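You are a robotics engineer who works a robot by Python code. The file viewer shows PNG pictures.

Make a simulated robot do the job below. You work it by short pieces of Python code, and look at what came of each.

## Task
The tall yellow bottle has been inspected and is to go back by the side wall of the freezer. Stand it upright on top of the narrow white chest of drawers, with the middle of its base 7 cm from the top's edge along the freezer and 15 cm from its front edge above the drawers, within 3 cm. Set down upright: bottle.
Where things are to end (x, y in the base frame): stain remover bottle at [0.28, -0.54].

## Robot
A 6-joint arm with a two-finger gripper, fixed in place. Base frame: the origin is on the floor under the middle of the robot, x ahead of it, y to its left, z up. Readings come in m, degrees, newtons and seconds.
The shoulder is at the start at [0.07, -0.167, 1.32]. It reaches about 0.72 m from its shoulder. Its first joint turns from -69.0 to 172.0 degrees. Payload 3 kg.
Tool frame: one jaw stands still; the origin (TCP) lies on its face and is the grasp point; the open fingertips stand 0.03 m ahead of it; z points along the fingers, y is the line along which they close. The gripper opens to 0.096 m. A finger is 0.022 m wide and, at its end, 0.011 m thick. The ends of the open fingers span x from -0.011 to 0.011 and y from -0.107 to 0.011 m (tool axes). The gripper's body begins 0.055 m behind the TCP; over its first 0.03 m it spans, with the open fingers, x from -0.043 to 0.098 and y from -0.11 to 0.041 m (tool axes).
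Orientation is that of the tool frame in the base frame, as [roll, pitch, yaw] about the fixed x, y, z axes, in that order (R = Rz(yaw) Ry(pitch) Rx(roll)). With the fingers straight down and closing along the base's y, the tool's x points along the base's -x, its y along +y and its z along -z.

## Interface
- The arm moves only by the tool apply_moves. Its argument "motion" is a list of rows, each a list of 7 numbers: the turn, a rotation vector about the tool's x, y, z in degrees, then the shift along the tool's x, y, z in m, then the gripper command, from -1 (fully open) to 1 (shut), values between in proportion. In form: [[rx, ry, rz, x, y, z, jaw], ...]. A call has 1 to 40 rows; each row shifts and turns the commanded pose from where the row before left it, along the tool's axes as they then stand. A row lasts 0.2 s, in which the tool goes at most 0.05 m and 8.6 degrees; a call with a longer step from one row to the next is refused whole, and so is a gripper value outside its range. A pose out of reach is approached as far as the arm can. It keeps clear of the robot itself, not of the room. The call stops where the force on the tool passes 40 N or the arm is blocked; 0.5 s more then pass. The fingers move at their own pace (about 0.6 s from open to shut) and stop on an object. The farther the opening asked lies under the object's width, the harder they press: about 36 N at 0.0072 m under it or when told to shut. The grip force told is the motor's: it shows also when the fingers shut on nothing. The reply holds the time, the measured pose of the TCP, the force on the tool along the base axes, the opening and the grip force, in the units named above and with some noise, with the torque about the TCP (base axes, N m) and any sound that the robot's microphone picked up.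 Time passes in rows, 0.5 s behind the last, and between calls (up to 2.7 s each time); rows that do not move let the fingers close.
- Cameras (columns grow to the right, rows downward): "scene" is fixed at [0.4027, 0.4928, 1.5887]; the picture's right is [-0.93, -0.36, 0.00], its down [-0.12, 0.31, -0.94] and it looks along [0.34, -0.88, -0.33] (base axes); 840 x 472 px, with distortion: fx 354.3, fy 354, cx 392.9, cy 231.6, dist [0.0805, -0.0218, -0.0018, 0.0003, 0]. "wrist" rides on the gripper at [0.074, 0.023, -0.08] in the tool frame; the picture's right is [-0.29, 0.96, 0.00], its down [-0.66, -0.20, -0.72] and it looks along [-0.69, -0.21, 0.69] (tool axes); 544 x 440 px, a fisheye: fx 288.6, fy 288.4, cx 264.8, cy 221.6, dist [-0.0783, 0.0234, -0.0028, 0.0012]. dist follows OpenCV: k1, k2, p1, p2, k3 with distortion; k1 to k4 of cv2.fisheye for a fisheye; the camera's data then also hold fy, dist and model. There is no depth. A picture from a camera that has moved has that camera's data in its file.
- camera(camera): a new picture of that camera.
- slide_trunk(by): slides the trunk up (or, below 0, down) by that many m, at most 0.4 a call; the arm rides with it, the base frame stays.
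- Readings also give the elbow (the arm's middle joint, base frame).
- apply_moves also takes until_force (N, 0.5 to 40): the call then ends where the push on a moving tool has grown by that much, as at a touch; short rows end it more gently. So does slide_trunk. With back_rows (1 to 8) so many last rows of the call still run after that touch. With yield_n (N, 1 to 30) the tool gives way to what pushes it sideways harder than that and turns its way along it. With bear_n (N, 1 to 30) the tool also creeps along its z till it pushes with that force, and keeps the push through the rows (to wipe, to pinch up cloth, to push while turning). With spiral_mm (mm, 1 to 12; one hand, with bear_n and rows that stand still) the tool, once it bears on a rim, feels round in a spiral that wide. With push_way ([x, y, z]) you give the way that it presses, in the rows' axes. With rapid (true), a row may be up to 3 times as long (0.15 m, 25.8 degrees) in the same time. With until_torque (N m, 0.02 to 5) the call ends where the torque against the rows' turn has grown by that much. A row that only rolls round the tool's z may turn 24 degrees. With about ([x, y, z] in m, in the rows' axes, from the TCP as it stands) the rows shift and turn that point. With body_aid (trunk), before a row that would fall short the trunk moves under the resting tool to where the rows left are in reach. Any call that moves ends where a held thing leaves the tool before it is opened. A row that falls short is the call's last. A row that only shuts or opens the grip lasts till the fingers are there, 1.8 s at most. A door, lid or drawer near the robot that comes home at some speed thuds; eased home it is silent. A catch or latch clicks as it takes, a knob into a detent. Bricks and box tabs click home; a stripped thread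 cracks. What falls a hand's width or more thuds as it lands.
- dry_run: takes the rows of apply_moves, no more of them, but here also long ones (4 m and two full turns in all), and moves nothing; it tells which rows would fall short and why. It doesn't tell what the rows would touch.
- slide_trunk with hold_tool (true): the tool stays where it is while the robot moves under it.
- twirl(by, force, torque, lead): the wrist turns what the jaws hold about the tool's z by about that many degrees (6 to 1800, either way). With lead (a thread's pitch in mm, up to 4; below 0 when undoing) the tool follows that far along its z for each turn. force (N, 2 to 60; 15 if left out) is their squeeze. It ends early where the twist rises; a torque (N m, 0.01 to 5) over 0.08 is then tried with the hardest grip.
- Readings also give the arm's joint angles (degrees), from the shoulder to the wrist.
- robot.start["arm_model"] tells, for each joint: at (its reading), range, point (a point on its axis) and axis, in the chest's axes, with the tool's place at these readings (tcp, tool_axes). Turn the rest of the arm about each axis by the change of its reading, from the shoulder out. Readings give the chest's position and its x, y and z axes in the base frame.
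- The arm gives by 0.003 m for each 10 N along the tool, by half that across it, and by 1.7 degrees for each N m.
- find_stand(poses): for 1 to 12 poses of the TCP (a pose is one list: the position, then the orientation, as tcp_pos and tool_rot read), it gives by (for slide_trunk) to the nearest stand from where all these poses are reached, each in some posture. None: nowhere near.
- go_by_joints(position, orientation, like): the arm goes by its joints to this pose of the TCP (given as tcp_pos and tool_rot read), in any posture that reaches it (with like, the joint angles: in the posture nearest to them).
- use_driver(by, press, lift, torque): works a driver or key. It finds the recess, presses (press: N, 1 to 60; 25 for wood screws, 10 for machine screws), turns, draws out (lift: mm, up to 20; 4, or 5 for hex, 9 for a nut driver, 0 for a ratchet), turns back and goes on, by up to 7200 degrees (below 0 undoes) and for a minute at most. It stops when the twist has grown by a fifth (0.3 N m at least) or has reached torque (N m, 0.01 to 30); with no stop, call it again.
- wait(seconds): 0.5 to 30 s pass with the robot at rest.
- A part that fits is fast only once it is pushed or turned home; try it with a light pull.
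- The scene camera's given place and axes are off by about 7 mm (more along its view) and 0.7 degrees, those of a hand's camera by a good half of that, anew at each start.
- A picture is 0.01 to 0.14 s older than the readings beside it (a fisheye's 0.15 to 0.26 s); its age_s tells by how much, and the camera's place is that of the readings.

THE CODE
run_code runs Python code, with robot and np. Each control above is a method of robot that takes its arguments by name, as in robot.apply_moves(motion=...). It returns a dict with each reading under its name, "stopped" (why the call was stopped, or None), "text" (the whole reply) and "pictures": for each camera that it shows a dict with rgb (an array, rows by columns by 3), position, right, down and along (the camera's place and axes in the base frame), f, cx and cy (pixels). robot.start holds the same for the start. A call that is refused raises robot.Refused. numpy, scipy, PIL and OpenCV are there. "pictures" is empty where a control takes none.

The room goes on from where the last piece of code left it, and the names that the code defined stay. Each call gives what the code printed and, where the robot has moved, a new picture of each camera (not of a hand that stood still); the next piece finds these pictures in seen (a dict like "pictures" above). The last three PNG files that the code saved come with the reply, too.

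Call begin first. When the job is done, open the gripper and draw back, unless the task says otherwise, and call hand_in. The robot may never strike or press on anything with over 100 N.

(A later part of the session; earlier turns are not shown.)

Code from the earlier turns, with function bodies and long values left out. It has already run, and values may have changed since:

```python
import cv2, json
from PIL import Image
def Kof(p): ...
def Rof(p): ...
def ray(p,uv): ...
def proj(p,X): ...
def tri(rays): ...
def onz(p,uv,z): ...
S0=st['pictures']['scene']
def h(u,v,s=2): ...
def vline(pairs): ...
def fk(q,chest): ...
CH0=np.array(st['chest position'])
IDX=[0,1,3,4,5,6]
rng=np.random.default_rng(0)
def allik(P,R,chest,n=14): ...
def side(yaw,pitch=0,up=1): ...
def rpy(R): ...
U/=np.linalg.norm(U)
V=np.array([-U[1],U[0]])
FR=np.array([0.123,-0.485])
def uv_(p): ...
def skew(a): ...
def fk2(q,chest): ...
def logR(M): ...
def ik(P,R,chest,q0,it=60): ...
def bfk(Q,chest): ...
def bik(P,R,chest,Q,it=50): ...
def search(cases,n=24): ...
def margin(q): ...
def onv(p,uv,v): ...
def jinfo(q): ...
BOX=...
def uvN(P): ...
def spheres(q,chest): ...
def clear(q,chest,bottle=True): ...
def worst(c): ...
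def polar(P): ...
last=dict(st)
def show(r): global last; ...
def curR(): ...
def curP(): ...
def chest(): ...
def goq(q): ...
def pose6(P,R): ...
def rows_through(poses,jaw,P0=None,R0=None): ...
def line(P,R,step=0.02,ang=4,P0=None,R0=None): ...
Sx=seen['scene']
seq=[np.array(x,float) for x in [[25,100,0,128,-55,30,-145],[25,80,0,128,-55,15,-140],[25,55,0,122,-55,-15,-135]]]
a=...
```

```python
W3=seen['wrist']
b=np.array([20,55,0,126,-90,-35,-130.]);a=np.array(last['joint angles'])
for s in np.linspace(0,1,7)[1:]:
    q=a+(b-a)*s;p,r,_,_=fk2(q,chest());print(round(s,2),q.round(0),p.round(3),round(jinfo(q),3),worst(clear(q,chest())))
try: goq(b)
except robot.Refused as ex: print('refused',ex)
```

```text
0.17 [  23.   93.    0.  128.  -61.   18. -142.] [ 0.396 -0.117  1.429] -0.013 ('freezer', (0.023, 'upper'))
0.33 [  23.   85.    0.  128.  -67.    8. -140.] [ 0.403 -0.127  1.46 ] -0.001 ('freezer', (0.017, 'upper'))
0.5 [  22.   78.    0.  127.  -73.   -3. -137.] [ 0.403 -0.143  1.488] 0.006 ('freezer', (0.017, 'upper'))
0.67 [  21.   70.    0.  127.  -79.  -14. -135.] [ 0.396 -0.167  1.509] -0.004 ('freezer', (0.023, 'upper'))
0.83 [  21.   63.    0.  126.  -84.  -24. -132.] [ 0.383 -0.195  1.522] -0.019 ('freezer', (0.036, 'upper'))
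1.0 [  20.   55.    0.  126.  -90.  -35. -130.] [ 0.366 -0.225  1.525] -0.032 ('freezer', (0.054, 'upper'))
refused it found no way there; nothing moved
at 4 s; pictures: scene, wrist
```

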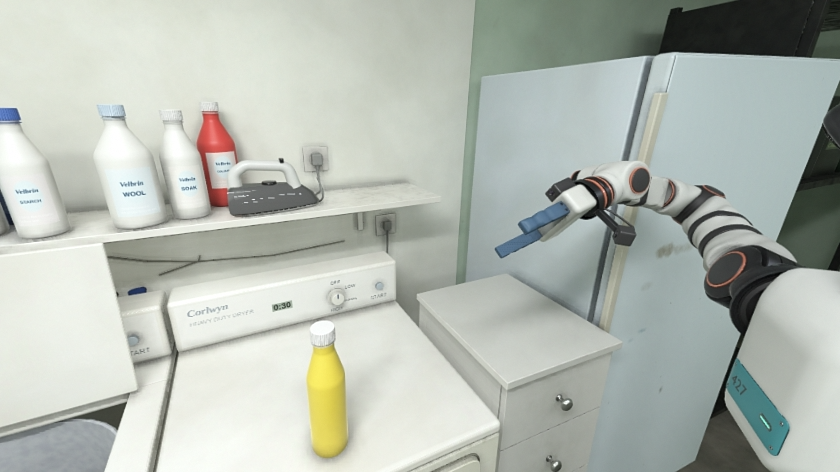

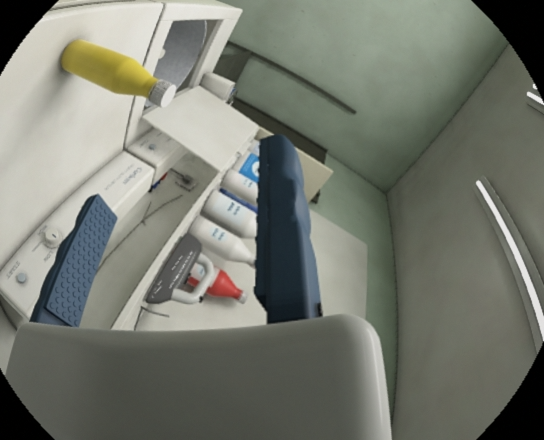

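```python
a=np.array(last['joint angles'])
for j5 in (-55,-90,-120):
  for j6 in (-45,-25):
    for j2 in (100,90,80):
        q=np.array([22,j2,0,128,j5,j6,-130.]);p,r,_,_=fk2(q,chest())
        print(q.round(0),p.round(3),r[:,2].round(2),round(jinfo(q),3),worst(clear(q,chest())))
```

```text
[  22.  100.    0.  128.  -55.  -45. -130.] [ 0.362 -0.206  1.6  ] [0.54 0.21 0.81] 0.025 ('freezer', (0.033, 'upper'))
[  22.   90.    0.  128.  -55.  -45. -130.] [ 0.365 -0.232  1.592] [0.53 0.12 0.84] 0.017 ('freezer', (0.02, 'upper'))
[  22.   80.    0.  128.  -55.  -45. -130.] [ 0.37  -0.256  1.579] [0.53 0.01 0.85] 0.009 ('freezer', (0.016, 'upper'))
[  22.  100.    0.  128.  -55.  -25. -130.] [ 0.391 -0.167  1.556] [0.7  0.42 0.58] 0.018 ('freezer', (0.033, 'upper'))
[  22.   90.    0.  128.  -55.  -25. -130.] [ 0.392 -0.184  1.555] [0.67 0.37 0.64] 0.014 ('freezer', (0.02, 'upper'))
[  22.   80.    0.  128.  -55.  -25. -130.] [ 0.393 -0.201  1.55 ] [0.65 0.3  0.7 ] 0.009 ('freezer', (0.016, 'upper'))
[  22.  100.    0.  128.  -90.  -45. -130.] [ 0.319 -0.14   1.561] [0.28 0.55 0.78] 0.01 ('freezer', (0.033, 'upper'))
[  22.   90.    0.  128.  -90.  -45. -130.] [ 0.318 -0.163  1.564] [0.25 0.44 0.86] 0.0 ('freezer', (0.02, 'upper'))
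[  22.   80.    0.  128.  -90.  -45. -130.] [ 0.319 -0.186  1.562] [0.23 0.31 0.92] -0.009 ('freezer', (0.016, 'upper'))
[  22.  100.    0.  128.  -90.  -25. -130.] [ 0.368 -0.126  1.519] [0.54 0.62 0.56] 0.011 ('freezer', (0.033, 'upper'))
[  22.   90.    0.  128.  -90.  -25. -130.] [ 0.366 -0.14   1.525] [0.5  0.56 0.66] 0.0 ('freezer', (0.02, 'upper'))
[  22.   80.    0.  128.  -90.  -25. -130.] [ 0.365 -0.154  1.528] [0.47 0.48 0.74] -0.01 ('freezer', (0.016, 'upper'))
[  22.  100.    0.  128. -120.  -45. -130.] [ 0.305 -0.102  1.497] [0.14 0.81 0.57] -0.003 ('freezer', (0.033, 'upper'))
[  22.   90.    0.  128. -120.  -45. -130.] [ 0.302 -0.116  1.507] [0.09 0.71 0.7 ] -0.013 ('freezer', (0.02, 'upper'))
[  22.   80.    0.  128. -120.  -45. -130.] [ 0.299 -0.132  1.514] [0.04 0.6  0.8 ] -0.022 ('freezer', (0.016, 'upper'))
[  22.  100.    0.  128. -120.  -25. -130.] [ 0.366 -0.108  1.472] [0.45 0.78 0.44] -0.001 ('freezer', (0.033, 'upper'))
[  22.   90.    0.  128. -120.  -25. -130.] [ 0.362 -0.114  1.481] [0.4  0.72 0.56] -0.012 ('freezer', (0.02, 'upper'))
[  22.   80.    0.  128. -120.  -25. -130.] [ 0.359 -0.122  1.489] [0.36 0.65 0.67] -0.021 ('freezer', (0.016, 'upper'))
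at 4 s; pictures: none, as the robot has not moved
```

```python
try: goq([24,100,0,128,-55,-40,-135])
except robot.Refused as ex: print('refused',ex)
```

```text
{'stopped': None, 'clock': 6.1, 'tcp_pos': [0.3604, -0.1942, 1.6003], 'tool_rot': [35.6, 15.4, 95.3], 'contact_force': [-0.9, 1.0, -0.2], 'ft_torque': [-0.04, -0.01, 0.01], 'finger_gap': 0.0959, 'gripper_force': 0.0, 'joint angles': [22.8, 100.0, 0.0, 128.7, -55.7, -41.3, -135.1], 'chest position': [0.0009, -0.0028, 1.3237]}
at 6 s; pictures: scene, wrist
```

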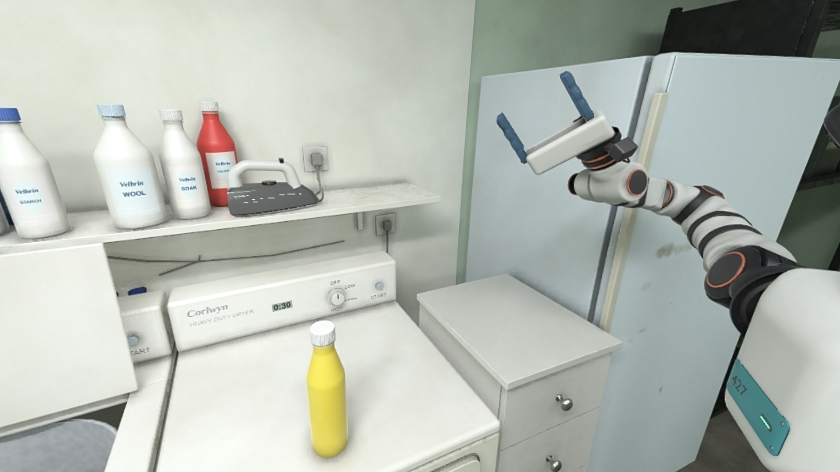

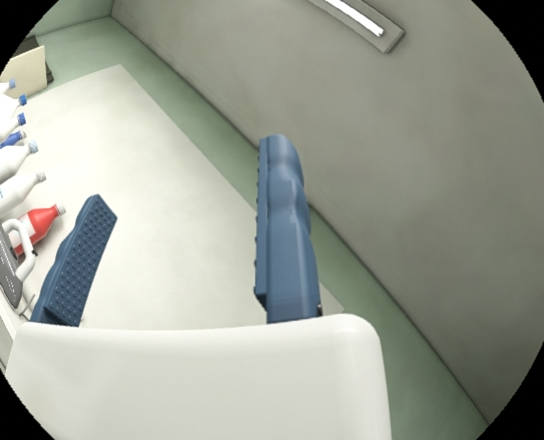

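```python
CP=np.array([0.074,0.023,-0.08]);CR=np.array([[-0.29,0.96,0],[-0.66,-0.20,-0.72],[-0.69,-0.21,0.69]]).T
corner=np.r_[FR+0.06*U-0.01*V,1.33]
N=60000
Q=np.c_[rng.uniform(-20,35,N),rng.uniform(102,125,N),np.zeros(N),rng.uniform(95,130,N),rng.uniform(-150,150,N),rng.uniform(-110,110,N),rng.uniform(-165,165,N)]
p,r,pts,ax=bfk(Q,chest())
cam=p+r@CP;Rc=r@CR
def ang(X):
    d=np.einsum('nij,ni->nj',Rc,X-cam);return np.degrees(np.arctan2(d[:,0],d[:,2])),np.degrees(np.arctan2(d[:,1],np.hypot(d[:,0],d[:,2])))
a1,b1=ang(corner);a2,b2=ang(pts[:,3])
dirn=corner[:2]-cam[:,:2];base=np.degrees(np.arctan2(dirn[:,1],dirn[:,0]))
ok=(np.abs(a1)<40)&(np.abs(a2)<45)&(b1>-38)&(b1<10)&(b2>-38)&(b2<15)&(uvN(p)[:,1]>0.16)&(p[:,2]>1.2)
idx=np.where(ok)[0];cur=np.array(last['joint angles'])
print(len(idx))
for i in sorted(idx,key=lambda i:np.abs(Q[i]-cur).max())[:15]:
    print(Q[i].round(0),p[i].round(2),cam[i].round(2),round(base[i]),np.round([a1[i],b1[i],a2[i],b2[i]]),round(jinfo(Q[i]),3),worst(clear(Q[i],chest())))
Sx=seen['scene'];im=cv2.resize(Sx['rgb'],None,fx=3,fy=3,interpolation=cv2.INTER_CUBIC)
p_,r_,pts_,ax_=fk2(cur,chest())
for X in list(pts_)+[curP()+curR()@[0,0.005,0.03],curP()+curR()@[0,-0.101,0.03],pts_[3]+0.05*ax_[3],pts_[3]-0.05*ax_[3]]:
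    u=proj(Sx,X)[0]*3+1;cv2.circle(im,(int(u[0]),int(u[1])),4,(255,0,255),-1)
Image.fromarray(im[150:1050,1400:2520]).save('e.png')
```

```text
0
at 6 s; pictures: e.png
```

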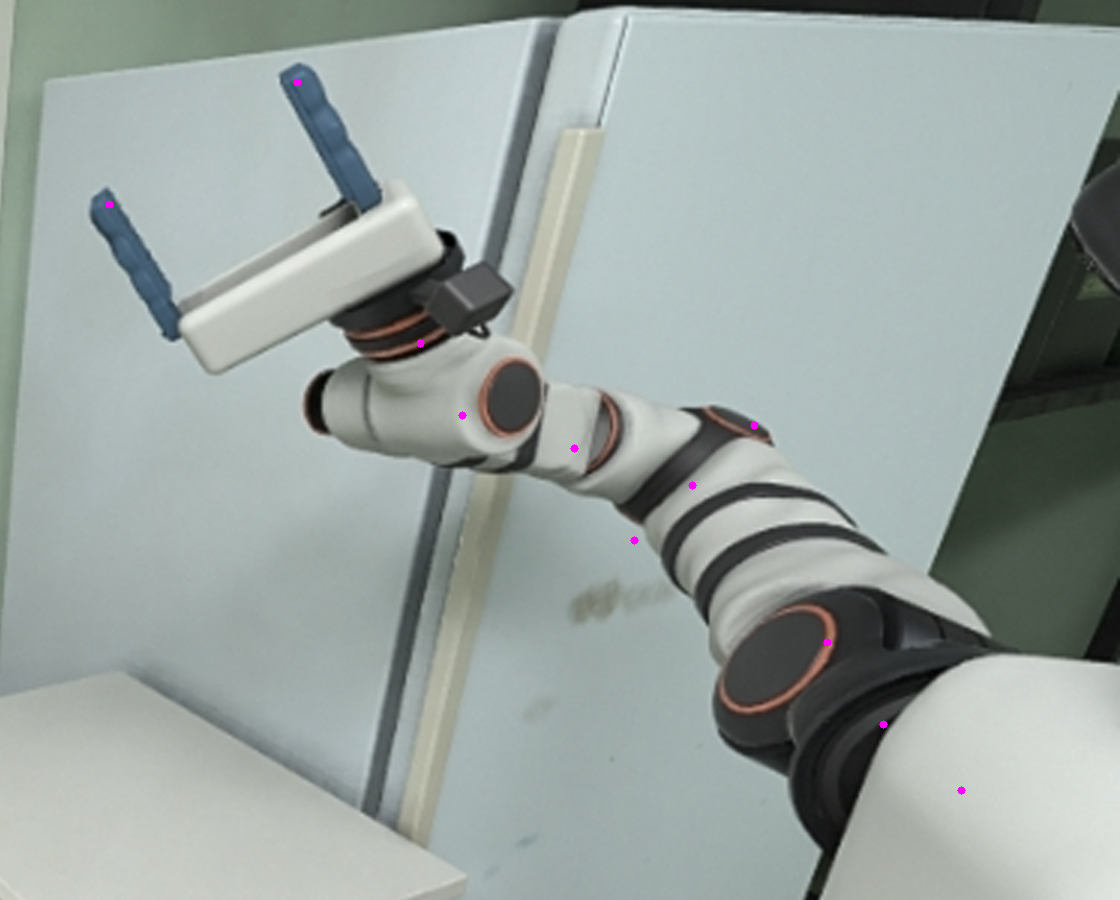

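```python
res=[]
for j4 in (115,128):
 for j5 in range(-160,161,20):
  for j6 in (-90,-60,-30,30,60,90):
    s=[jinfo(np.array([20,j2,0,j4,j5,j6,-130.])) for j2 in (100,90,80,70,60)]
    if min(s)>0.018 or max(s)<-0.018:
        p,r,_,_=fk2(np.array([20,80,0,j4,j5,j6,-130.]),chest());print(j4,j5,j6,np.round(s,3),p.round(2),r[:,2].round(2))
```

```text
at 6 s; pictures: none, as the robot has not moved
```

```python
def goq(q):
    qc=np.array(last['joint angles']);pc,rc,_,_=fk2(qc,chest())
    p,r,_,_=fk2(np.array(q,float),chest());p=p+(curP()-pc)
    show(robot.go_by_joints(position=[float(x) for x in p],orientation=[float(x) for x in rpy(r)],like=[float(x) for x in q]))
    print('elbow uv',uv_(np.array(last['elbow'])).round(3))
for j2 in (95,90):
    q=np.array([22.8,j2,0,128.7,-55.7,-41.3,-135.1]);print(j2,jinfo(q))
    try: goq(q)
    except robot.Refused as ex: print('refused',ex);break
```

```text
95 0.020231234132386845
{'stopped': None, 'clock': 7.0, 'tcp_pos': [0.361, -0.2084, 1.5983], 'tool_rot': [35.2, 11.1, 97.3], 'contact_force': [0.8, -0.1, 0.2], 'ft_torque': [0.02, 0.0, -0.03], 'finger_gap': 0.0959, 'gripper_force': 0.1, 'joint angles': [23.2, 94.2, 0.0, 128.7, -55.9, -40.4, -135.5], 'chest position': [0.0009, -0.0029, 1.3237]}
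elbow uv [-0.067  0.014  1.347]
90 0.016360357500834977
{'stopped': None, 'clock': 8.0, 'tcp_pos': [0.3622, -0.2212, 1.595], 'tool_rot': [34.6, 6.2, 99.3], 'contact_force': [-0.3, -1.0, -1.0], 'ft_torque': [0.01, -0.02, -0.02], 'finger_gap': 0.0959, 'gripper_force': 0.0, 'joint angles': [23.8, 87.7, 0.0, 128.7, -55.3, -39.3, -136.9], 'chest position': [0.0012, -0.003, 1.3237]}
elbow uv [-0.058  0.025  1.321]
at 8 s; pictures: scene, wrist
```

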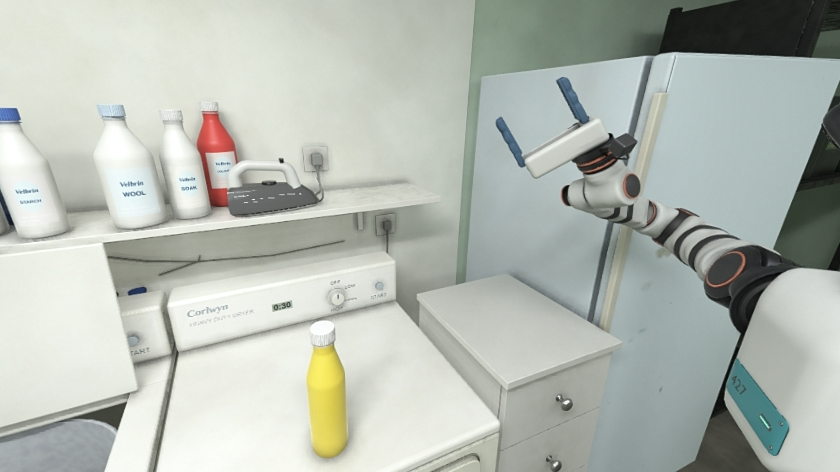

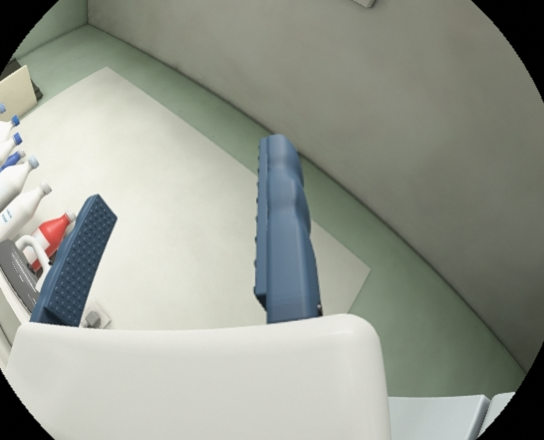

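```python
for q in ([23,78,0,128,-110,-45,-130],[23,68,0,126,-100,-45,-130],[23,55,0,122,-90,-45,-125]):
    q=np.array(q,float);print(q,jinfo(q),worst(clear(q,chest())))
    try: goq(q)
    except robot.Refused as ex: print('refused',ex);break
```

```text
[  23.   78.    0.  128. -110.  -45. -130.] -0.02064292043465409 ('freezer', (0.017, 'upper'))
{'stopped': None, 'clock': 10.0, 'tcp_pos': [0.2972, -0.1538, 1.5433], 'tool_rot': [-2.6, 28.7, 76.2], 'contact_force': [-0.1, 0.3, 0.4], 'ft_torque': [0.02, 0.0, -0.01], 'finger_gap': 0.0959, 'gripper_force': 0.0, 'joint angles': [6.1, 111.3, 0.0, 127.4, -90.1, -77.9, -137.3], 'chest position': [0.0012, -0.0025, 1.3237]}
elbow uv [-0.076  0.024  1.418]
[  23.   68.    0.  126. -100.  -45. -130.] -0.026141043964433786 ('freezer', (0.027, 'upper'))
{'stopped': None, 'clock': 10.9, 'tcp_pos': [0.3173, -0.2035, 1.5576], 'tool_rot': [6.5, 13.1, 86.1], 'contact_force': [-1.0, 0.4, -0.4], 'ft_torque': [-0.03, 0.01, 0.0], 'finger_gap': 0.0959, 'gripper_force': 0.1, 'joint angles': [1.1, 112.7, 0.0, 125.9, -77.1, -88.8, -128.9], 'chest position': [0.0012, -0.0033, 1.3237]}
elbow uv [-0.076  0.036  1.421]
[  23.   55.    0.  122.  -90.  -45. -125.] -0.036440591849934915 ('freezer', (0.054, 'upper'))
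{'stopped': None, 'clock': 11.9, 'tcp_pos': [0.3542, -0.2707, 1.5467], 'tool_rot': [12.9, -8.0, 99.3], 'contact_force': [0.2, -0.1, -0.4], 'ft_torque': [-0.02, -0.02, -0.01], 'finger_gap': 0.0959, 'gripper_force': 0.0, 'joint angles': [-5.7, 112.6, 0.0, 123.6, -61.7, -97.9, -109.4], 'chest position': [0.0012, -0.0032, 1.3237]}
elbow uv [-0.065  0.044  1.417]
at 12 s; pictures: scene, wrist
```

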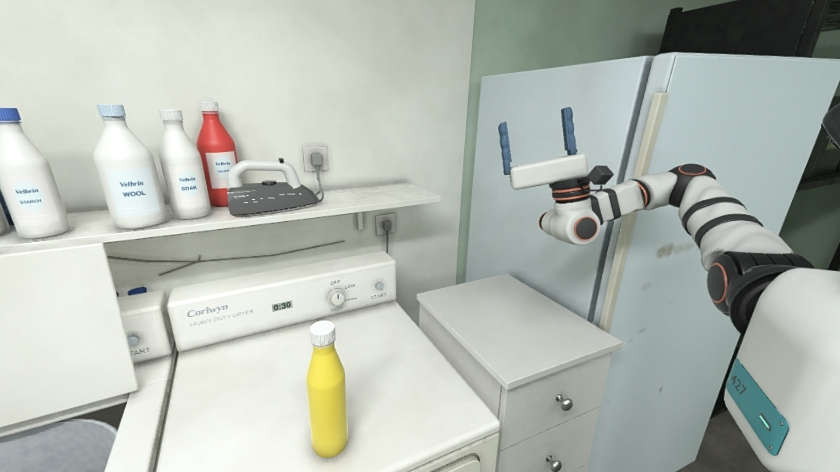

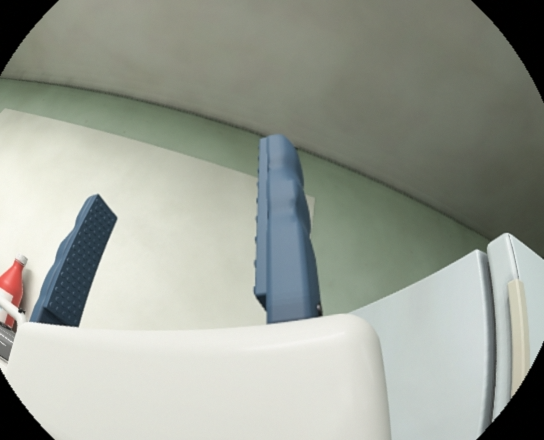

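```python
W4=seen['wrist'];print(W4['position'])
Image.fromarray(W4['rgb']).crop((424,200,544,440)).resize((600,1200),Image.BICUBIC).save('a.png')
Image.fromarray(S0['rgb']).crop((610,30,730,270)).resize((600,1200),Image.BICUBIC).save('b.png')
```

```text
[ 0.3008 -0.194   1.4845]
at 12 s; pictures: a.png, b.png
```

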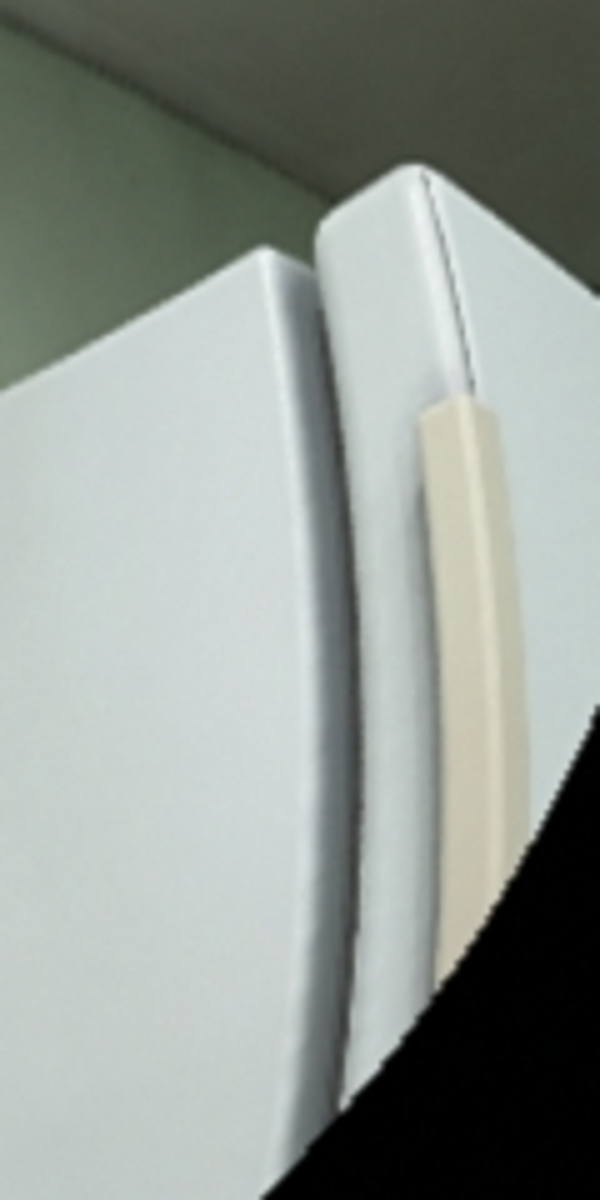

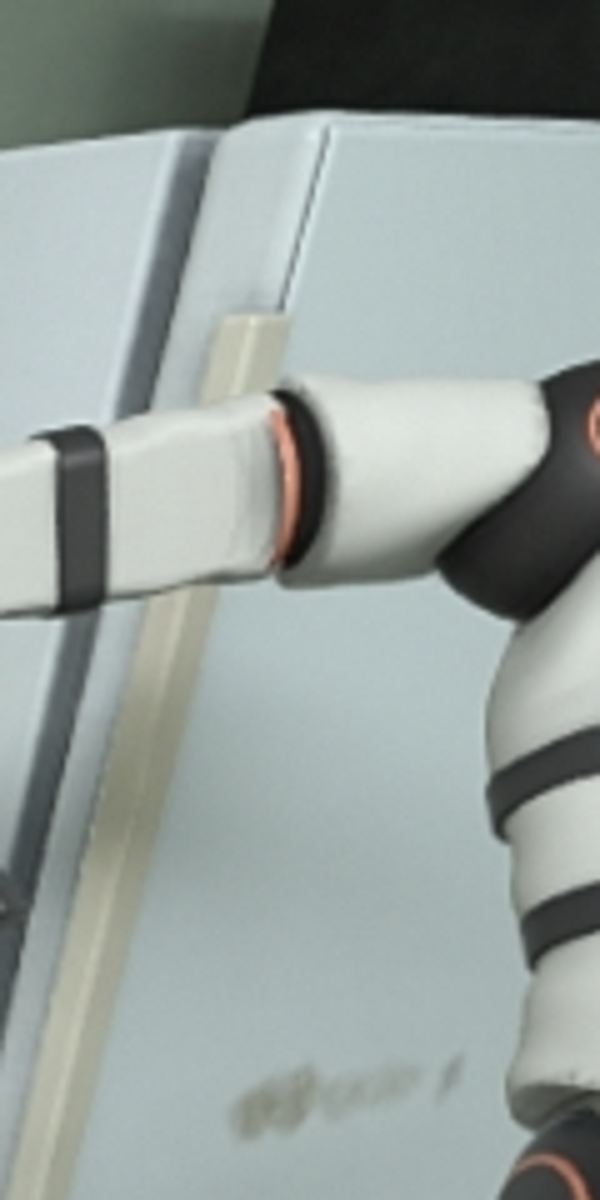

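```python
def cw(u,v): return (424+(u+.5)/5-.5,200+(v+.5)/5-.5)
def cs(u,v): return (610+(u+.5)/5-.5,30+(v+.5)/5-.5)
for off in [(0,0),(1.5,4)]:
  for n,a,b in [('body top',(170,128),(266,245)),('door top',(328,124),(424,170)),('handle top',(253,314),(458,395)),('handle R',(291,315),(496,408))]:
    X,e=tri([ray(S0,np.array(cs(*a))+off),ray(W4,cw(*b))]);print(off,n,uv_(X).round(3),round(e[0],4))
```

```text
(0, 0) body top [ 0.143 -0.046  1.688] 0.007
(0, 0) door top [ 0.073 -0.044  1.68 ] 0.0065
(0, 0) handle top [ 0.066 -0.015  1.603] 0.0066
(0, 0) handle R [ 0.062 -0.035  1.602] 0.007
(1.5, 4) body top [ 0.131 -0.032  1.679] 0.0037
(1.5, 4) door top [ 0.066 -0.034  1.672] 0.0028
(1.5, 4) handle top [ 0.058 -0.005  1.597] 0.0025
(1.5, 4) handle R [ 0.055 -0.026  1.596] 0.0028
at 12 s; pictures: none, as the robot has not moved
```

```python
BOX['freezer']=([0.055,-0.9,0],[0.76,-0.025,1.70]);BOX['handle']=([0.05,-0.04,0.5],[0.085,-0.003,1.61])
def path_print(a,b,n=6,bottle=True):
    for s in np.linspace(0,1,n+1)[1:]:
        q=a+(b-a)*s;p,r,_,_=fk2(q,chest());print(round(s,2),q.round(0),p.round(3),round(jinfo(q),3),worst(clear(q,chest(),bottle)))
b=np.array([0,50,0,132,-80,-60,-115.]);path_print(np.array(last['joint angles']),b)
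p,r,_,_=fk2(b,chest())
for q in search([(p,r,chest()[2])],200)[0]: print('alt',q.round(0),round(jinfo(q),3),worst(clear(q,chest())))
try: goq(b)
except robot.Refused as ex: print('refused',ex)
```

```text
0.17 [  -5.  102.    0.  125.  -65.  -92. -110.] [ 0.359 -0.285  1.521] 0.021 ('handle', (0.042, 'upper'))
0.33 [  -4.   92.    0.  126.  -68.  -85. -111.] [ 0.362 -0.297  1.501] 0.011 ('handle', (0.039, 'upper'))
0.5 [  -3.   81.    0.  128.  -71.  -79. -112.] [ 0.364 -0.303  1.481] 0.002 ('handle', (0.043, 'upper'))
0.67 [  -2.   71.    0.  129.  -74.  -73. -113.] [ 0.364 -0.305  1.463] -0.008 ('handle', (0.053, 'upper'))
0.83 [  -1.   60.    0.  131.  -77.  -66. -114.] [ 0.364 -0.302  1.447] -0.016 ('handle', (0.07, 'upper'))
1.0 [   0.   50.    0.  132.  -80.  -60. -115.] [ 0.363 -0.296  1.435] -0.024 ('handle', (0.095, 'upper'))
alt [  -0.   50.    0.  132.  -80.  -60. -115.] -0.024 ('handle', (0.094, 'upper'))
alt [ -22.  103.    0.  134.  -58. -107.  -94.] 0.021 ('handle', (0.036, 'upper'))
{'stopped': None, 'clock': 13.0, 'tcp_pos': [0.3631, -0.3007, 1.4386], 'tool_rot': [15.8, -34.2, 115.1], 'contact_force': [0.9, -0.1, -0.1], 'ft_torque': [0.0, -0.01, 0.0], 'finger_gap': 0.0959, 'gripper_force': 0.1, 'joint angles': [-21.7, 101.2, 0.0, 133.9, -59.0, -105.7, -94.4], 'chest position': [0.0008, -0.0029, 1.3238]}
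elbow uv [-0.049  0.037  1.356]
at 13 s; pictures: scene, wrist
```

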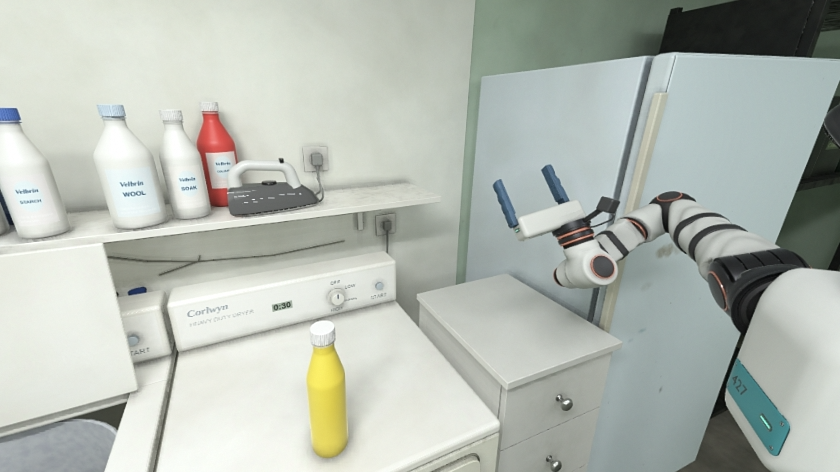

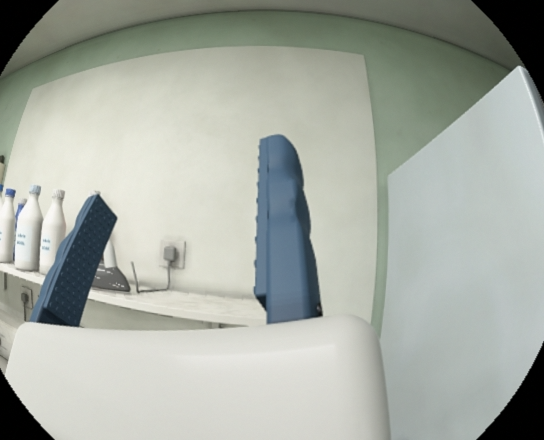

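```python
def bj(Q):
    p,r,pts,ax=bfk(Q,CH0);J=np.concatenate([np.cross(ax[:,IDX],p[:,None]-pts[:,IDX]),0.2*ax[:,IDX]],2)
    return np.sign(np.linalg.det(J))*np.linalg.svd(J,compute_uv=False)[:,-1]
j2s=[110,100,90,80,70,60,50,40,20,0]
print(j2s)
for j4 in (130,110):
 for j5 in (-150,-120,-90,-60,-30,0,30):
  for j6 in (-90,-45,45,90):
    print(j4,j5,j6,(1000*bj(np.array([[0,j2,0,j4,j5,j6,-100.] for j2 in j2s]))).round(0))
```

```text
[110, 100, 90, 80, 70, 60, 50, 40, 20, 0]
130 -150 -90 [ -5. -15. -23. -32. -40. -47. -54. -60. -67. -63.]
130 -150 -45 [ -3. -12. -20. -27. -34. -41. -47. -52. -60. -60.]
130 -150 45 [ 7. 15. 22. 29. 37. 45. 53. 61. 68. 55.]
130 -150 90 [ 5. 14. 22. 29. 36. 41. 47. 51. 58. 58.]
130 -120 -90 [  3.  -5. -14. -22. -30. -38. -47. -55. -69. -70.]
130 -120 -45 [  6.  -4. -13. -22. -30. -38. -45. -52. -63. -69.]
130 -120 45 [ 0.  7. 15. 23. 31. 40. 50. 55. 52. 45.]
130 -120 90 [-3.  5. 13. 20. 27. 33. 40. 47. 61. 71.]
130 -90 -90 [ 15.   8.   0.  -8. -16. -25. -35. -45. -68. -79.]
130 -90 -45 [ 19.   9.   0.  -8. -16. -24. -31. -38. -49. -56.]
130 -90 45 [-16.  -8.  -0.   9.  19.  29.  41.  52.  59.  56.]
130 -90 90 [-16.  -8.  -0.   8.  15.  23.  31.  39.  59.  79.]
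130 -60 -90 [ 27.  20.  13.   5.  -3. -12. -23. -34. -59. -71.]
130 -60 -45 [ 31.  23.  15.   7.   0.  -7. -13. -20. -34. -45.]
130 -60 45 [-30. -22. -13.  -4.   6.  17.  29.  41.  62.  69.]
130 -60 90 [-30. -22. -14.  -5.   3.  12.  21.  31.  52.  70.]
130 -30 -90 [ 36.  29.  22.  14.   5.  -4. -15. -26. -47. -58.]
130 -30 -45 [ 37.  29.  22.  15.   7.  -0.  -8. -16. -35. -55.]
130 -30 45 [-34. -27. -20. -12.  -3.   7.  17.  28.  48.  60.]
130 -30 90 [-39. -32. -23. -15.  -5.   4.  14.  25.  46.  63.]
130 0 -90 [ 40.  34.  26.  17.   8.  -3. -13. -24. -41. -52.]
130 0 -45 [ 40.  31.  23.  14.   5.  -5. -16. -27. -48. -63.]
130 0 45 [-34. -28. -22. -15.  -8.   0.   9.  18.  37.  52.]
130 0 90 [-42. -34. -26. -17.  -8.   3.  14.  26.  48.  63.]
130 30 -90 [ 39.  31.  23.  13.   3.  -8. -18. -28. -43. -51.]
130 30 -45 [ 41.  31.  21.   9.  -3. -16. -29. -42. -57. -63.]
130 30 45 [-31. -26. -20. -13.  -7.  -0.   7.  15.  33.  48.]
130 30 90 [-38. -30. -22. -13.  -3.   8.  20.  33.  58.  71.]
110 -150 -90 [   7.   -7.  -21.  -34.  -48.  -60.  -73.  -85. -109. -111.]
110 -150 -45 [  7.  -6. -18. -29. -40. -51. -60. -69. -85. -95.]
110 -150 45 [-5.  8. 21. 34. 47. 59. 65. 66. 65. 65.]
110 -150 90 [-7.  7. 20. 32. 42. 52. 61. 68. 80. 84.]
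110 -120 -90 [  14.    1.  -12.  -26.  -40.  -54.  -69.  -84. -115. -110.]
110 -120 -45 [ 17.   2. -12. -25. -38. -50. -61. -69. -77. -79.]
110 -120 45 [-14.   0.  14.  28.  42.  56.  57.  57.  56.  56.]
110 -120 90 [-15.  -1.  12.  23.  35.  45.  55.  66.  86.  98.]
110 -90 -90 [  25.   12.    0.  -13.  -27.  -42.  -58.  -75. -107. -112.]
110 -90 -45 [ 30.  15.   0. -14. -29. -43. -57. -62. -62. -62.]
110 -90 45 [-29. -15.  -0.  15.  30.  44.  57.  61.  62.  62.]
110 -90 90 [-27. -13.  -0.  12.  25.  36.  49.  61.  88. 112.]
110 -60 -90 [ 35.  23.  12.  -1. -15. -30. -46. -62. -91. -98.]
110 -60 -45 [ 42.  28.  14.   0. -14. -27. -40. -49. -54. -56.]
110 -60 45 [-38. -25. -12.   2.  17.  32.  49.  66.  80.  79.]
110 -60 90 [-40. -26. -12.   1.  14.  27.  41.  55.  84. 110.]
110 -30 -90 [ 42.  32.  20.   7.  -7. -22. -37. -52. -76. -84.]
110 -30 -45 [ 47.  34.  21.   8.  -5. -19. -34. -47. -62. -65.]
110 -30 45 [-40. -29. -18.  -6.   7.  21.  36.  52.  88.  95.]
110 -30 90 [-47. -34. -21.  -7.   7.  21.  36.  51.  82. 111.]
110 0 -90 [ 46.  36.  24.  10.  -4. -19. -34. -47. -68. -78.]
110 0 -45 [ 50.  36.  23.   8.  -7. -23. -41. -58. -80. -81.]
110 0 45 [-40. -30. -20. -10.   1.  13.  26.  40.  70.  93.]
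110 0 90 [-48. -36. -24. -10.   4.  19.  36.  53.  88. 116.]
110 30 -90 [ 45.  34.  21.   7.  -8. -22. -36. -49. -70. -78.]
110 30 -45 [ 52.  37.  20.   3. -15. -34. -53. -69. -73. -73.]
110 30 45 [-38. -28. -18.  -8.   2.  12.  23.  33.  53.  66.]
110 30 90 [-44. -32. -20.  -7.   8.  24.  41.  59.  94. 105.]
at 13 s; pictures: none, as the robot has not moved
```

```python
b=np.array([5,92,0,126,-150,-35,-60.]);path_print(np.array(last['joint angles']),b)
p,r,_,_=fk2(b,chest())
for q in search([(p,r,chest()[2])],200)[0]: print('alt',q.round(0),round(jinfo(q),3),worst(clear(q,chest())))
try: goq(b)
except robot.Refused as ex: print('refused',ex)
```

```text
0.17 [-17. 100.   0. 133. -74. -94. -89.] [ 0.351 -0.245  1.456] 0.014 ('handle', (0.037, 'upper'))
0.33 [-13.  98.   0. 131. -89. -82. -83.] [ 0.334 -0.192  1.458] 0.006 ('handle', (0.038, 'upper'))
0.5 [  -8.   97.    0.  130. -104.  -70.  -77.] [ 0.321 -0.147  1.441] -0.001 ('handle', (0.039, 'upper'))
0.67 [  -4.   95.    0.  129. -120.  -59.  -71.] [ 0.323 -0.115  1.41 ] -0.008 ('handle', (0.04, 'upper'))
0.83 [   1.   94.    0.  127. -135.  -47.  -66.] [ 0.342 -0.101  1.375] -0.014 ('handle', (0.04, 'upper'))
1.0 [   5.   92.    0.  126. -150.  -35.  -60.] [ 0.378 -0.107  1.349] -0.016 ('handle', (0.04, 'upper'))
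alt [  4.  48.   0. 124. -40.  39. 160.] 0.029 ('handle', (0.098, 'upper'))
alt [ -12.  118.    0.  121. -119.  -56.  -87.] 0.021 ('handle', (0.058, 'upper'))
alt [-14.  79.   0. 138.  24.  28. 102.] -0.014 ('handle', (0.05, 'upper'))
alt [   5.   92.    0.  126. -149.  -35.  -61.] -0.016 ('handle', (0.04, 'upper'))
{'stopped': None, 'clock': 14.7, 'tcp_pos': [0.3772, -0.1111, 1.3527], 'tool_rot': [68.7, 38.3, 145.2], 'contact_force': [0.4, -0.1, 0.6], 'ft_torque': [0.03, 0.04, -0.05], 'finger_gap': 0.0959, 'gripper_force': 0.0, 'joint angles': [-12.1, 117.5, 0.0, 120.5, -119.2, -55.8, -86.1], 'chest position': [0.0014, -0.0027, 1.3237]}
elbow uv [-0.059  0.058  1.432]
at 15 s; pictures: scene, wrist
```

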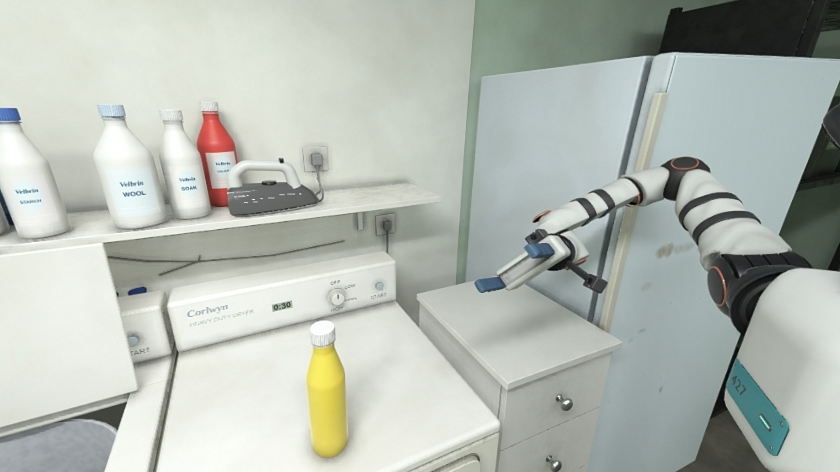

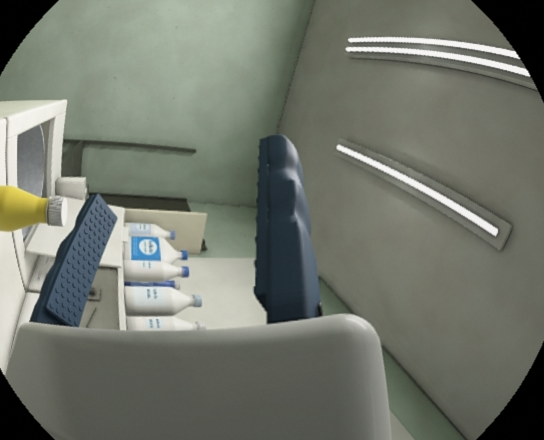

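```python
b=np.array([8,85,0,130,-30,-45,-130.]);path_print(np.array(last['joint angles']),b)
p,r,_,_=fk2(b,chest())
for q in search([(p,r,chest()[2])],200)[0]: print('alt',q.round(0),round(jinfo(q),3),worst(clear(q,chest())))
try: goq(b)
except robot.Refused as ex: print('refused',ex)
Pv=np.array([0.62,-0.30,1.25]);Rv=side(-35)
qv,e=ik(Pv,Rv,chest(),[30,5,0,75,-70,-40,-110]);path_print(np.array(last['joint angles']),qv,10)
for q in search([(Pv,Rv,chest()[2])],200)[0]: print('alt',q.round(0),round(jinfo(q),3),worst(clear(q,chest())))
```

```text
0.17 [  -9.  112.    0.  122. -104.  -54.  -93.] [ 0.396 -0.124  1.398] 0.018 ('handle', (0.05, 'upper'))
0.33 [  -5.  107.    0.  124.  -89.  -52. -101.] [ 0.41  -0.152  1.44 ] 0.018 ('handle', (0.046, 'upper'))
0.5 [  -2.  101.    0.  125.  -75.  -50. -108.] [ 0.423 -0.187  1.469] 0.019 ('handle', (0.043, 'upper'))
0.67 [   1.   96.    0.  127.  -60.  -49. -115.] [ 0.435 -0.222  1.485] 0.02 ('handle', (0.041, 'upper'))
0.83 [   5.   90.    0.  128.  -45.  -47. -123.] [ 0.446 -0.252  1.488] 0.02 ('handle', (0.04, 'upper'))
1.0 [   8.   85.    0.  130.  -30.  -45. -130.] [ 0.457 -0.273  1.482] 0.018 ('handle', (0.039, 'upper'))
alt [   8.   85.    0.  130.  -30.  -45. -130.] 0.018 ('handle', (0.039, 'upper'))
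alt [ 29.  33.   0. 136.  -2. -48. 157.] -0.023 ('chest', (0.092, 'upper'))
refused it found no way there; nothing moved
0.1 [  -8.  106.    0.  117. -113.  -55.  -91.] [ 0.405 -0.153  1.396] 0.01 ('handle', (0.044, 'upper'))
0.2 [  -3.   94.    0.  113. -107.  -53.  -95.] [ 0.422 -0.208  1.432] -0.002 ('handle', (0.038, 'elbow'))
0.3 [   2.   82.    0.  109. -101.  -52. -100.] [ 0.434 -0.269  1.452] -0.016 ('handle', (0.038, 'elbow'))
0.4 [   6.   70.    0.  105.  -95.  -51. -104.] [ 0.443 -0.328  1.451] -0.033 ('handle', (0.047, 'elbow'))
0.5 [  11.   58.    0.  102.  -89.  -49. -108.] [ 0.456 -0.378  1.432] -0.052 ('handle', (0.067, 'upper'))
0.6 [  15.   46.    0.   98.  -83.  -48. -113.] [ 0.475 -0.412  1.398] -0.063 ('handle', (0.096, 'upper'))
0.7 [  20.   34.    0.   94.  -77.  -47. -117.] [ 0.503 -0.423  1.355] -0.061 ('chest', (0.085, 'upper'))
0.8 [  24.   23.    0.   90.  -71.  -46. -122.] [ 0.538 -0.409  1.311] -0.058 ('chest', (0.074, 'elbow'))
0.9 [  29.   11.    0.   87.  -65.  -44. -126.] [ 0.579 -0.368  1.273] -0.056 ('chest', (0.077, 'elbow'))
1.0 [  34.   -1.    0.   83.  -59.  -43. -131.] [ 0.62 -0.3   1.25] -0.055 ('chest', (0.099, 'elbow'))
alt [ 32.  15.   0. 102. 148.  56.  34.] 0.079 ('chest', (0.089, 'upper'))
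alt [  34.   -1.    0.   83.  -59.  -43. -131.] -0.055 ('chest', (0.099, 'elbow'))
at 15 s; pictures: scene, wrist
```

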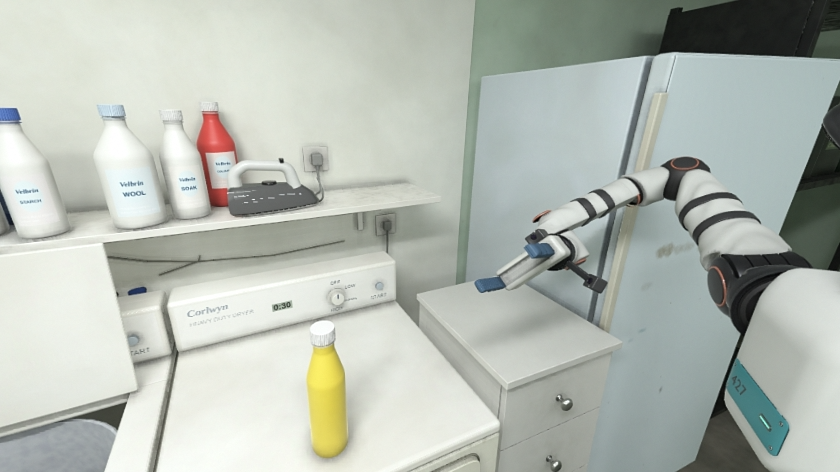

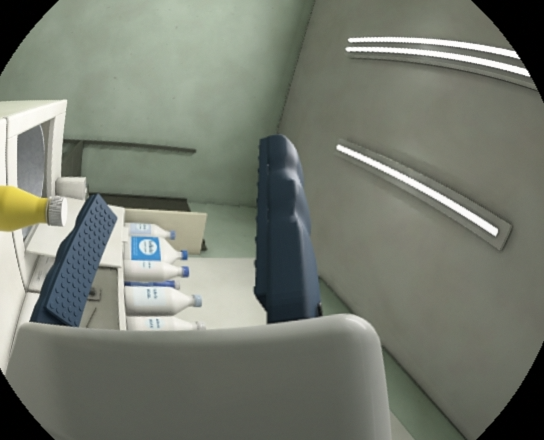

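```python
def qposes(qs,n):
    qc=np.array(last['joint angles']);pc,rc,_,_=fk2(qc,chest());dp=curP()-pc;out=[];a=qc;Q=[]
    for b,k in zip(qs,n):
        b=np.array(b,float)
        for s in np.arange(1,k+1)/k:
            q=a+(b-a)*s;p,r,_,_=fk2(q,chest());out.append((p+dp,r));Q.append(q)
        a=b
    return out,np.array(Q)
ps,Q=qposes([[0,108,0,128,-20,-55,-120],[0,72,0,130,-20,-55,-120]],[20,12])
print(bj(Q).round(3))
print(robot.dry_run(motion=rows_through(ps,-1))['text'])
for q in ([5,100,0,128,-150,60,-30],[5,80,0,128,-150,60,-30],[5,60,0,128,-150,60,-30],[15,30,0,110,-150,50,-30]):
    q=np.array(q,float);p,r,_,_=fk2(q,chest());print(q,p.round(3),r[:,2].round(2),round(jinfo(q),3),worst(clear(q,chest())))
    for qq in search([(p,r,chest()[2])],200)[0]: print('   alt',qq.round(0),round(jinfo(qq),3))
```

```text
[0.021 0.022 0.023 0.025 0.026 0.027 0.028 0.03  0.031 0.032 0.033 0.034
 0.035 0.036 0.037 0.038 0.039 0.039 0.04  0.04  0.037 0.035 0.032 0.03
 0.027 0.024 0.022 0.019 0.017 0.014 0.012 0.009]
every row is in reach
[   5.  100.    0.  128. -150.   60.  -30.] [ 0.474 -0.342  1.251] [ 0.89 -0.35 -0.3 ] 0.015 ('handle', (0.045, 'upper'))
   alt [  6.  42.   0. 135.  -0. -77. 112.] -0.018
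   alt [-11.  78.   0. 135.   3. -67. 149.] 0.017
   alt [   5.  100.    0.  128. -150.   60.  -30.] 0.015
   alt [ -11.  135.    0.  129. -154.   52.    9.] -0.016
[   5.   80.    0.  128. -150.   60.  -30.] [ 0.479 -0.296  1.197] [ 0.89 -0.2  -0.4 ] 0.032 ('handle', (0.041, 'upper'))
   alt [   5.   80.    0.  128. -150.   60.  -30.] 0.032
   alt [  6.  23.   0. 135.  -0. -76. 113.] -0.035
   alt [ -27.   97.    0.  134.   -2.  -56. -168.] 0.031
[   5.   60.    0.  128. -150.   60.  -30.] [ 0.482 -0.235  1.163] [ 0.9  -0.03 -0.44] 0.047 ('handle', (0.067, 'upper'))
   alt [  5.   3.   0. 135.   0. -76. 114.] -0.047
   alt [   5.   60.    0.  128. -150.   60.  -30.] 0.047
   alt [ -39.  118.    0.  132.  -14.  -50. -122.] 0.045
[  15.   30.    0.  110. -150.   50.  -30.] [ 0.559 -0.185  1.163] [ 0.94  0.13 -0.31] 0.07 ('chest', (0.083, 'upper'))
   alt [ 15.  -5.   0. 118.   6. -61. 137.] -0.076
   alt [  15.   30.    0.  110. -150.   50.  -30.] 0.07
at 15 s; pictures: scene, wrist
```

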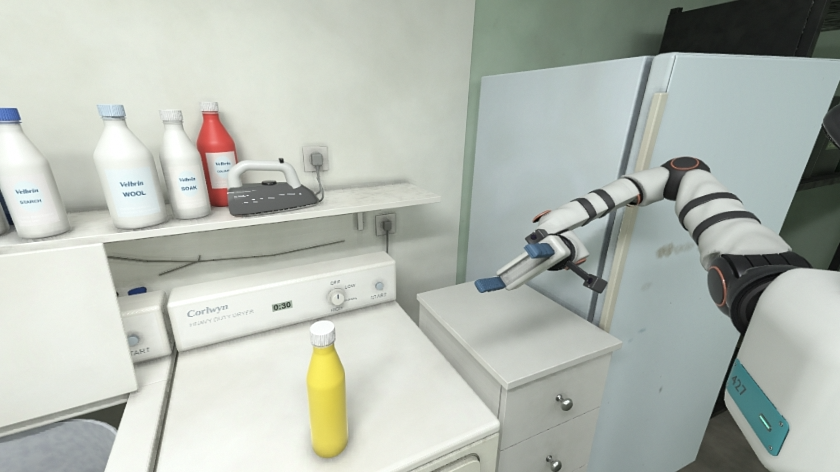

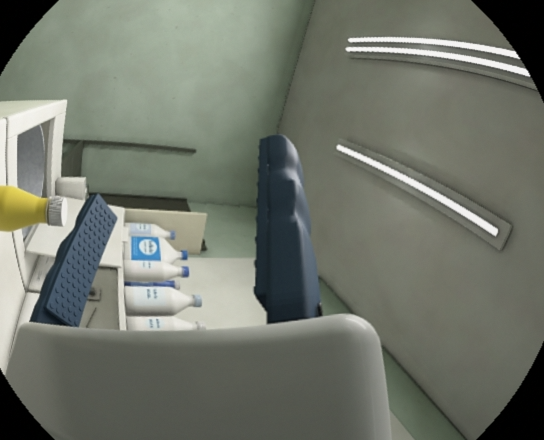

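```python
def follow(qs,n,jaw=-1,bottle=True,**kw):
    ps,Q=qposes(qs,n)
    print('min clear',min((worst(clear(q,chest(),bottle)) for q in Q),key=lambda w:w[1][0]),'min s',np.abs(bj(Q)).min().round(3))
    show(robot.apply_moves(motion=rows_through(ps,jaw),**kw));print('elbow uv',uv_(np.array(last['elbow'])).round(3))
follow([[0,108,0,128,-20,-55,-120]],[24])
```

```text
min clear ('handle', (0.051, 'upper')) min s 0.021
{'stopped': None, 'clock': 20.0, 'tcp_pos': [0.4853, -0.285, 1.4741], 'tool_rot': [67.0, -28.0, 91.8], 'contact_force': [0.5, 0.6, 0.0], 'ft_torque': [-0.01, 0.0, -0.02], 'finger_gap': 0.0959, 'gripper_force': 0.1, 'joint angles': [-0.3, 108.9, 0.0, 128.0, -20.1, -55.5, -118.9], 'chest position': [0.0013, -0.0034, 1.3237]}
["joints allow a turn about the tool's z of: [290.0, -50.0]"]
elbow uv [-0.068  0.031  1.403]
at 20 s; pictures: scene, wrist
```

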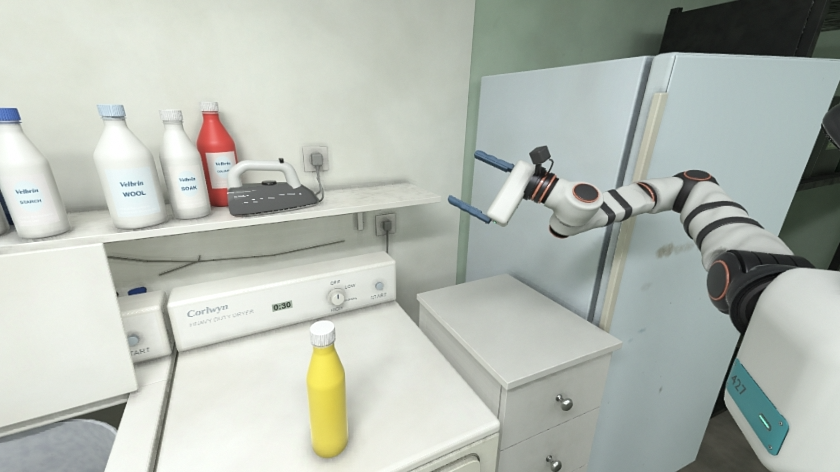

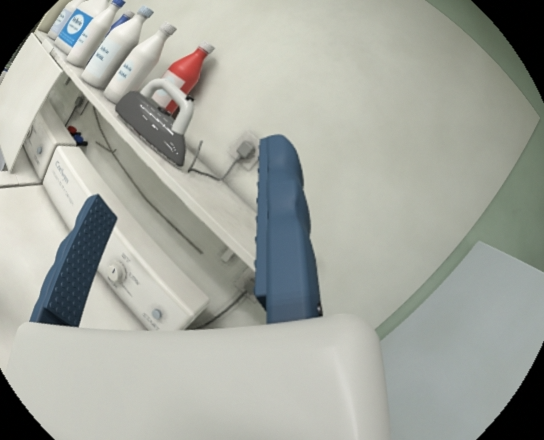

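```python
for j2 in (98,91,85):
    follow([[2,j2,0,131,-20,-55,-120]],[10])
    if last['stopped'] or abs(last['joint angles'][1]-j2)>4: break
```

```text
min clear ('handle', (0.042, 'upper')) min s 0.031
{'stopped': None, 'clock': 22.3, 'tcp_pos': [0.4741, -0.2919, 1.461], 'tool_rot': [65.0, -37.1, 95.7], 'contact_force': [0.5, 1.3, -0.3], 'ft_torque': [-0.04, -0.03, -0.02], 'finger_gap': 0.0959, 'gripper_force': 0.1, 'joint angles': [2.5, 96.4, 0.0, 131.2, -19.8, -54.6, -122.3], 'chest position': [0.0012, -0.003, 1.3237]}
["joints allow a turn about the tool's z of: [290.0, -50.0]"]
elbow uv [-0.059  0.022  1.35 ]
min clear ('handle', (0.04, 'upper')) min s 0.025
{'stopped': None, 'clock': 24.6, 'tcp_pos': [0.4758, -0.3034, 1.4473], 'tool_rot': [63.3, -45.0, 96.9], 'contact_force': [-0.2, -0.1, -0.2], 'ft_torque': [0.04, 0.0, 0.01], 'finger_gap': 0.0959, 'gripper_force': 0.1, 'joint angles': [1.0, 93.7, 0.0, 130.8, -20.3, -56.1, -116.7], 'chest position': [0.0013, -0.0032, 1.3237]}
["joints allow a turn about the tool's z of: [290.0, -50.0]"]
elbow uv [-0.061  0.02   1.337]
min clear ('handle', (0.039, 'upper')) min s 0.021
{'stopped': None, 'clock': 26.9, 'tcp_pos': [0.4739, -0.3155, 1.4319], 'tool_rot': [62.5, -50.3, 98.2], 'contact_force': [-0.4, 0.4, -0.5], 'ft_torque': [-0.03, -0.01, -0.02], 'finger_gap': 0.0959, 'gripper_force': 0.0, 'joint angles': [2.6, 83.0, 0.0, 131.2, -20.1, -54.4, -122.2], 'chest position': [0.0013, -0.003, 1.3237]}
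["joints allow a turn about the tool's z of: [300.0, -50.0]"]
elbow uv [-0.056  0.022  1.288]
at 27 s; pictures: scene, wrist
```

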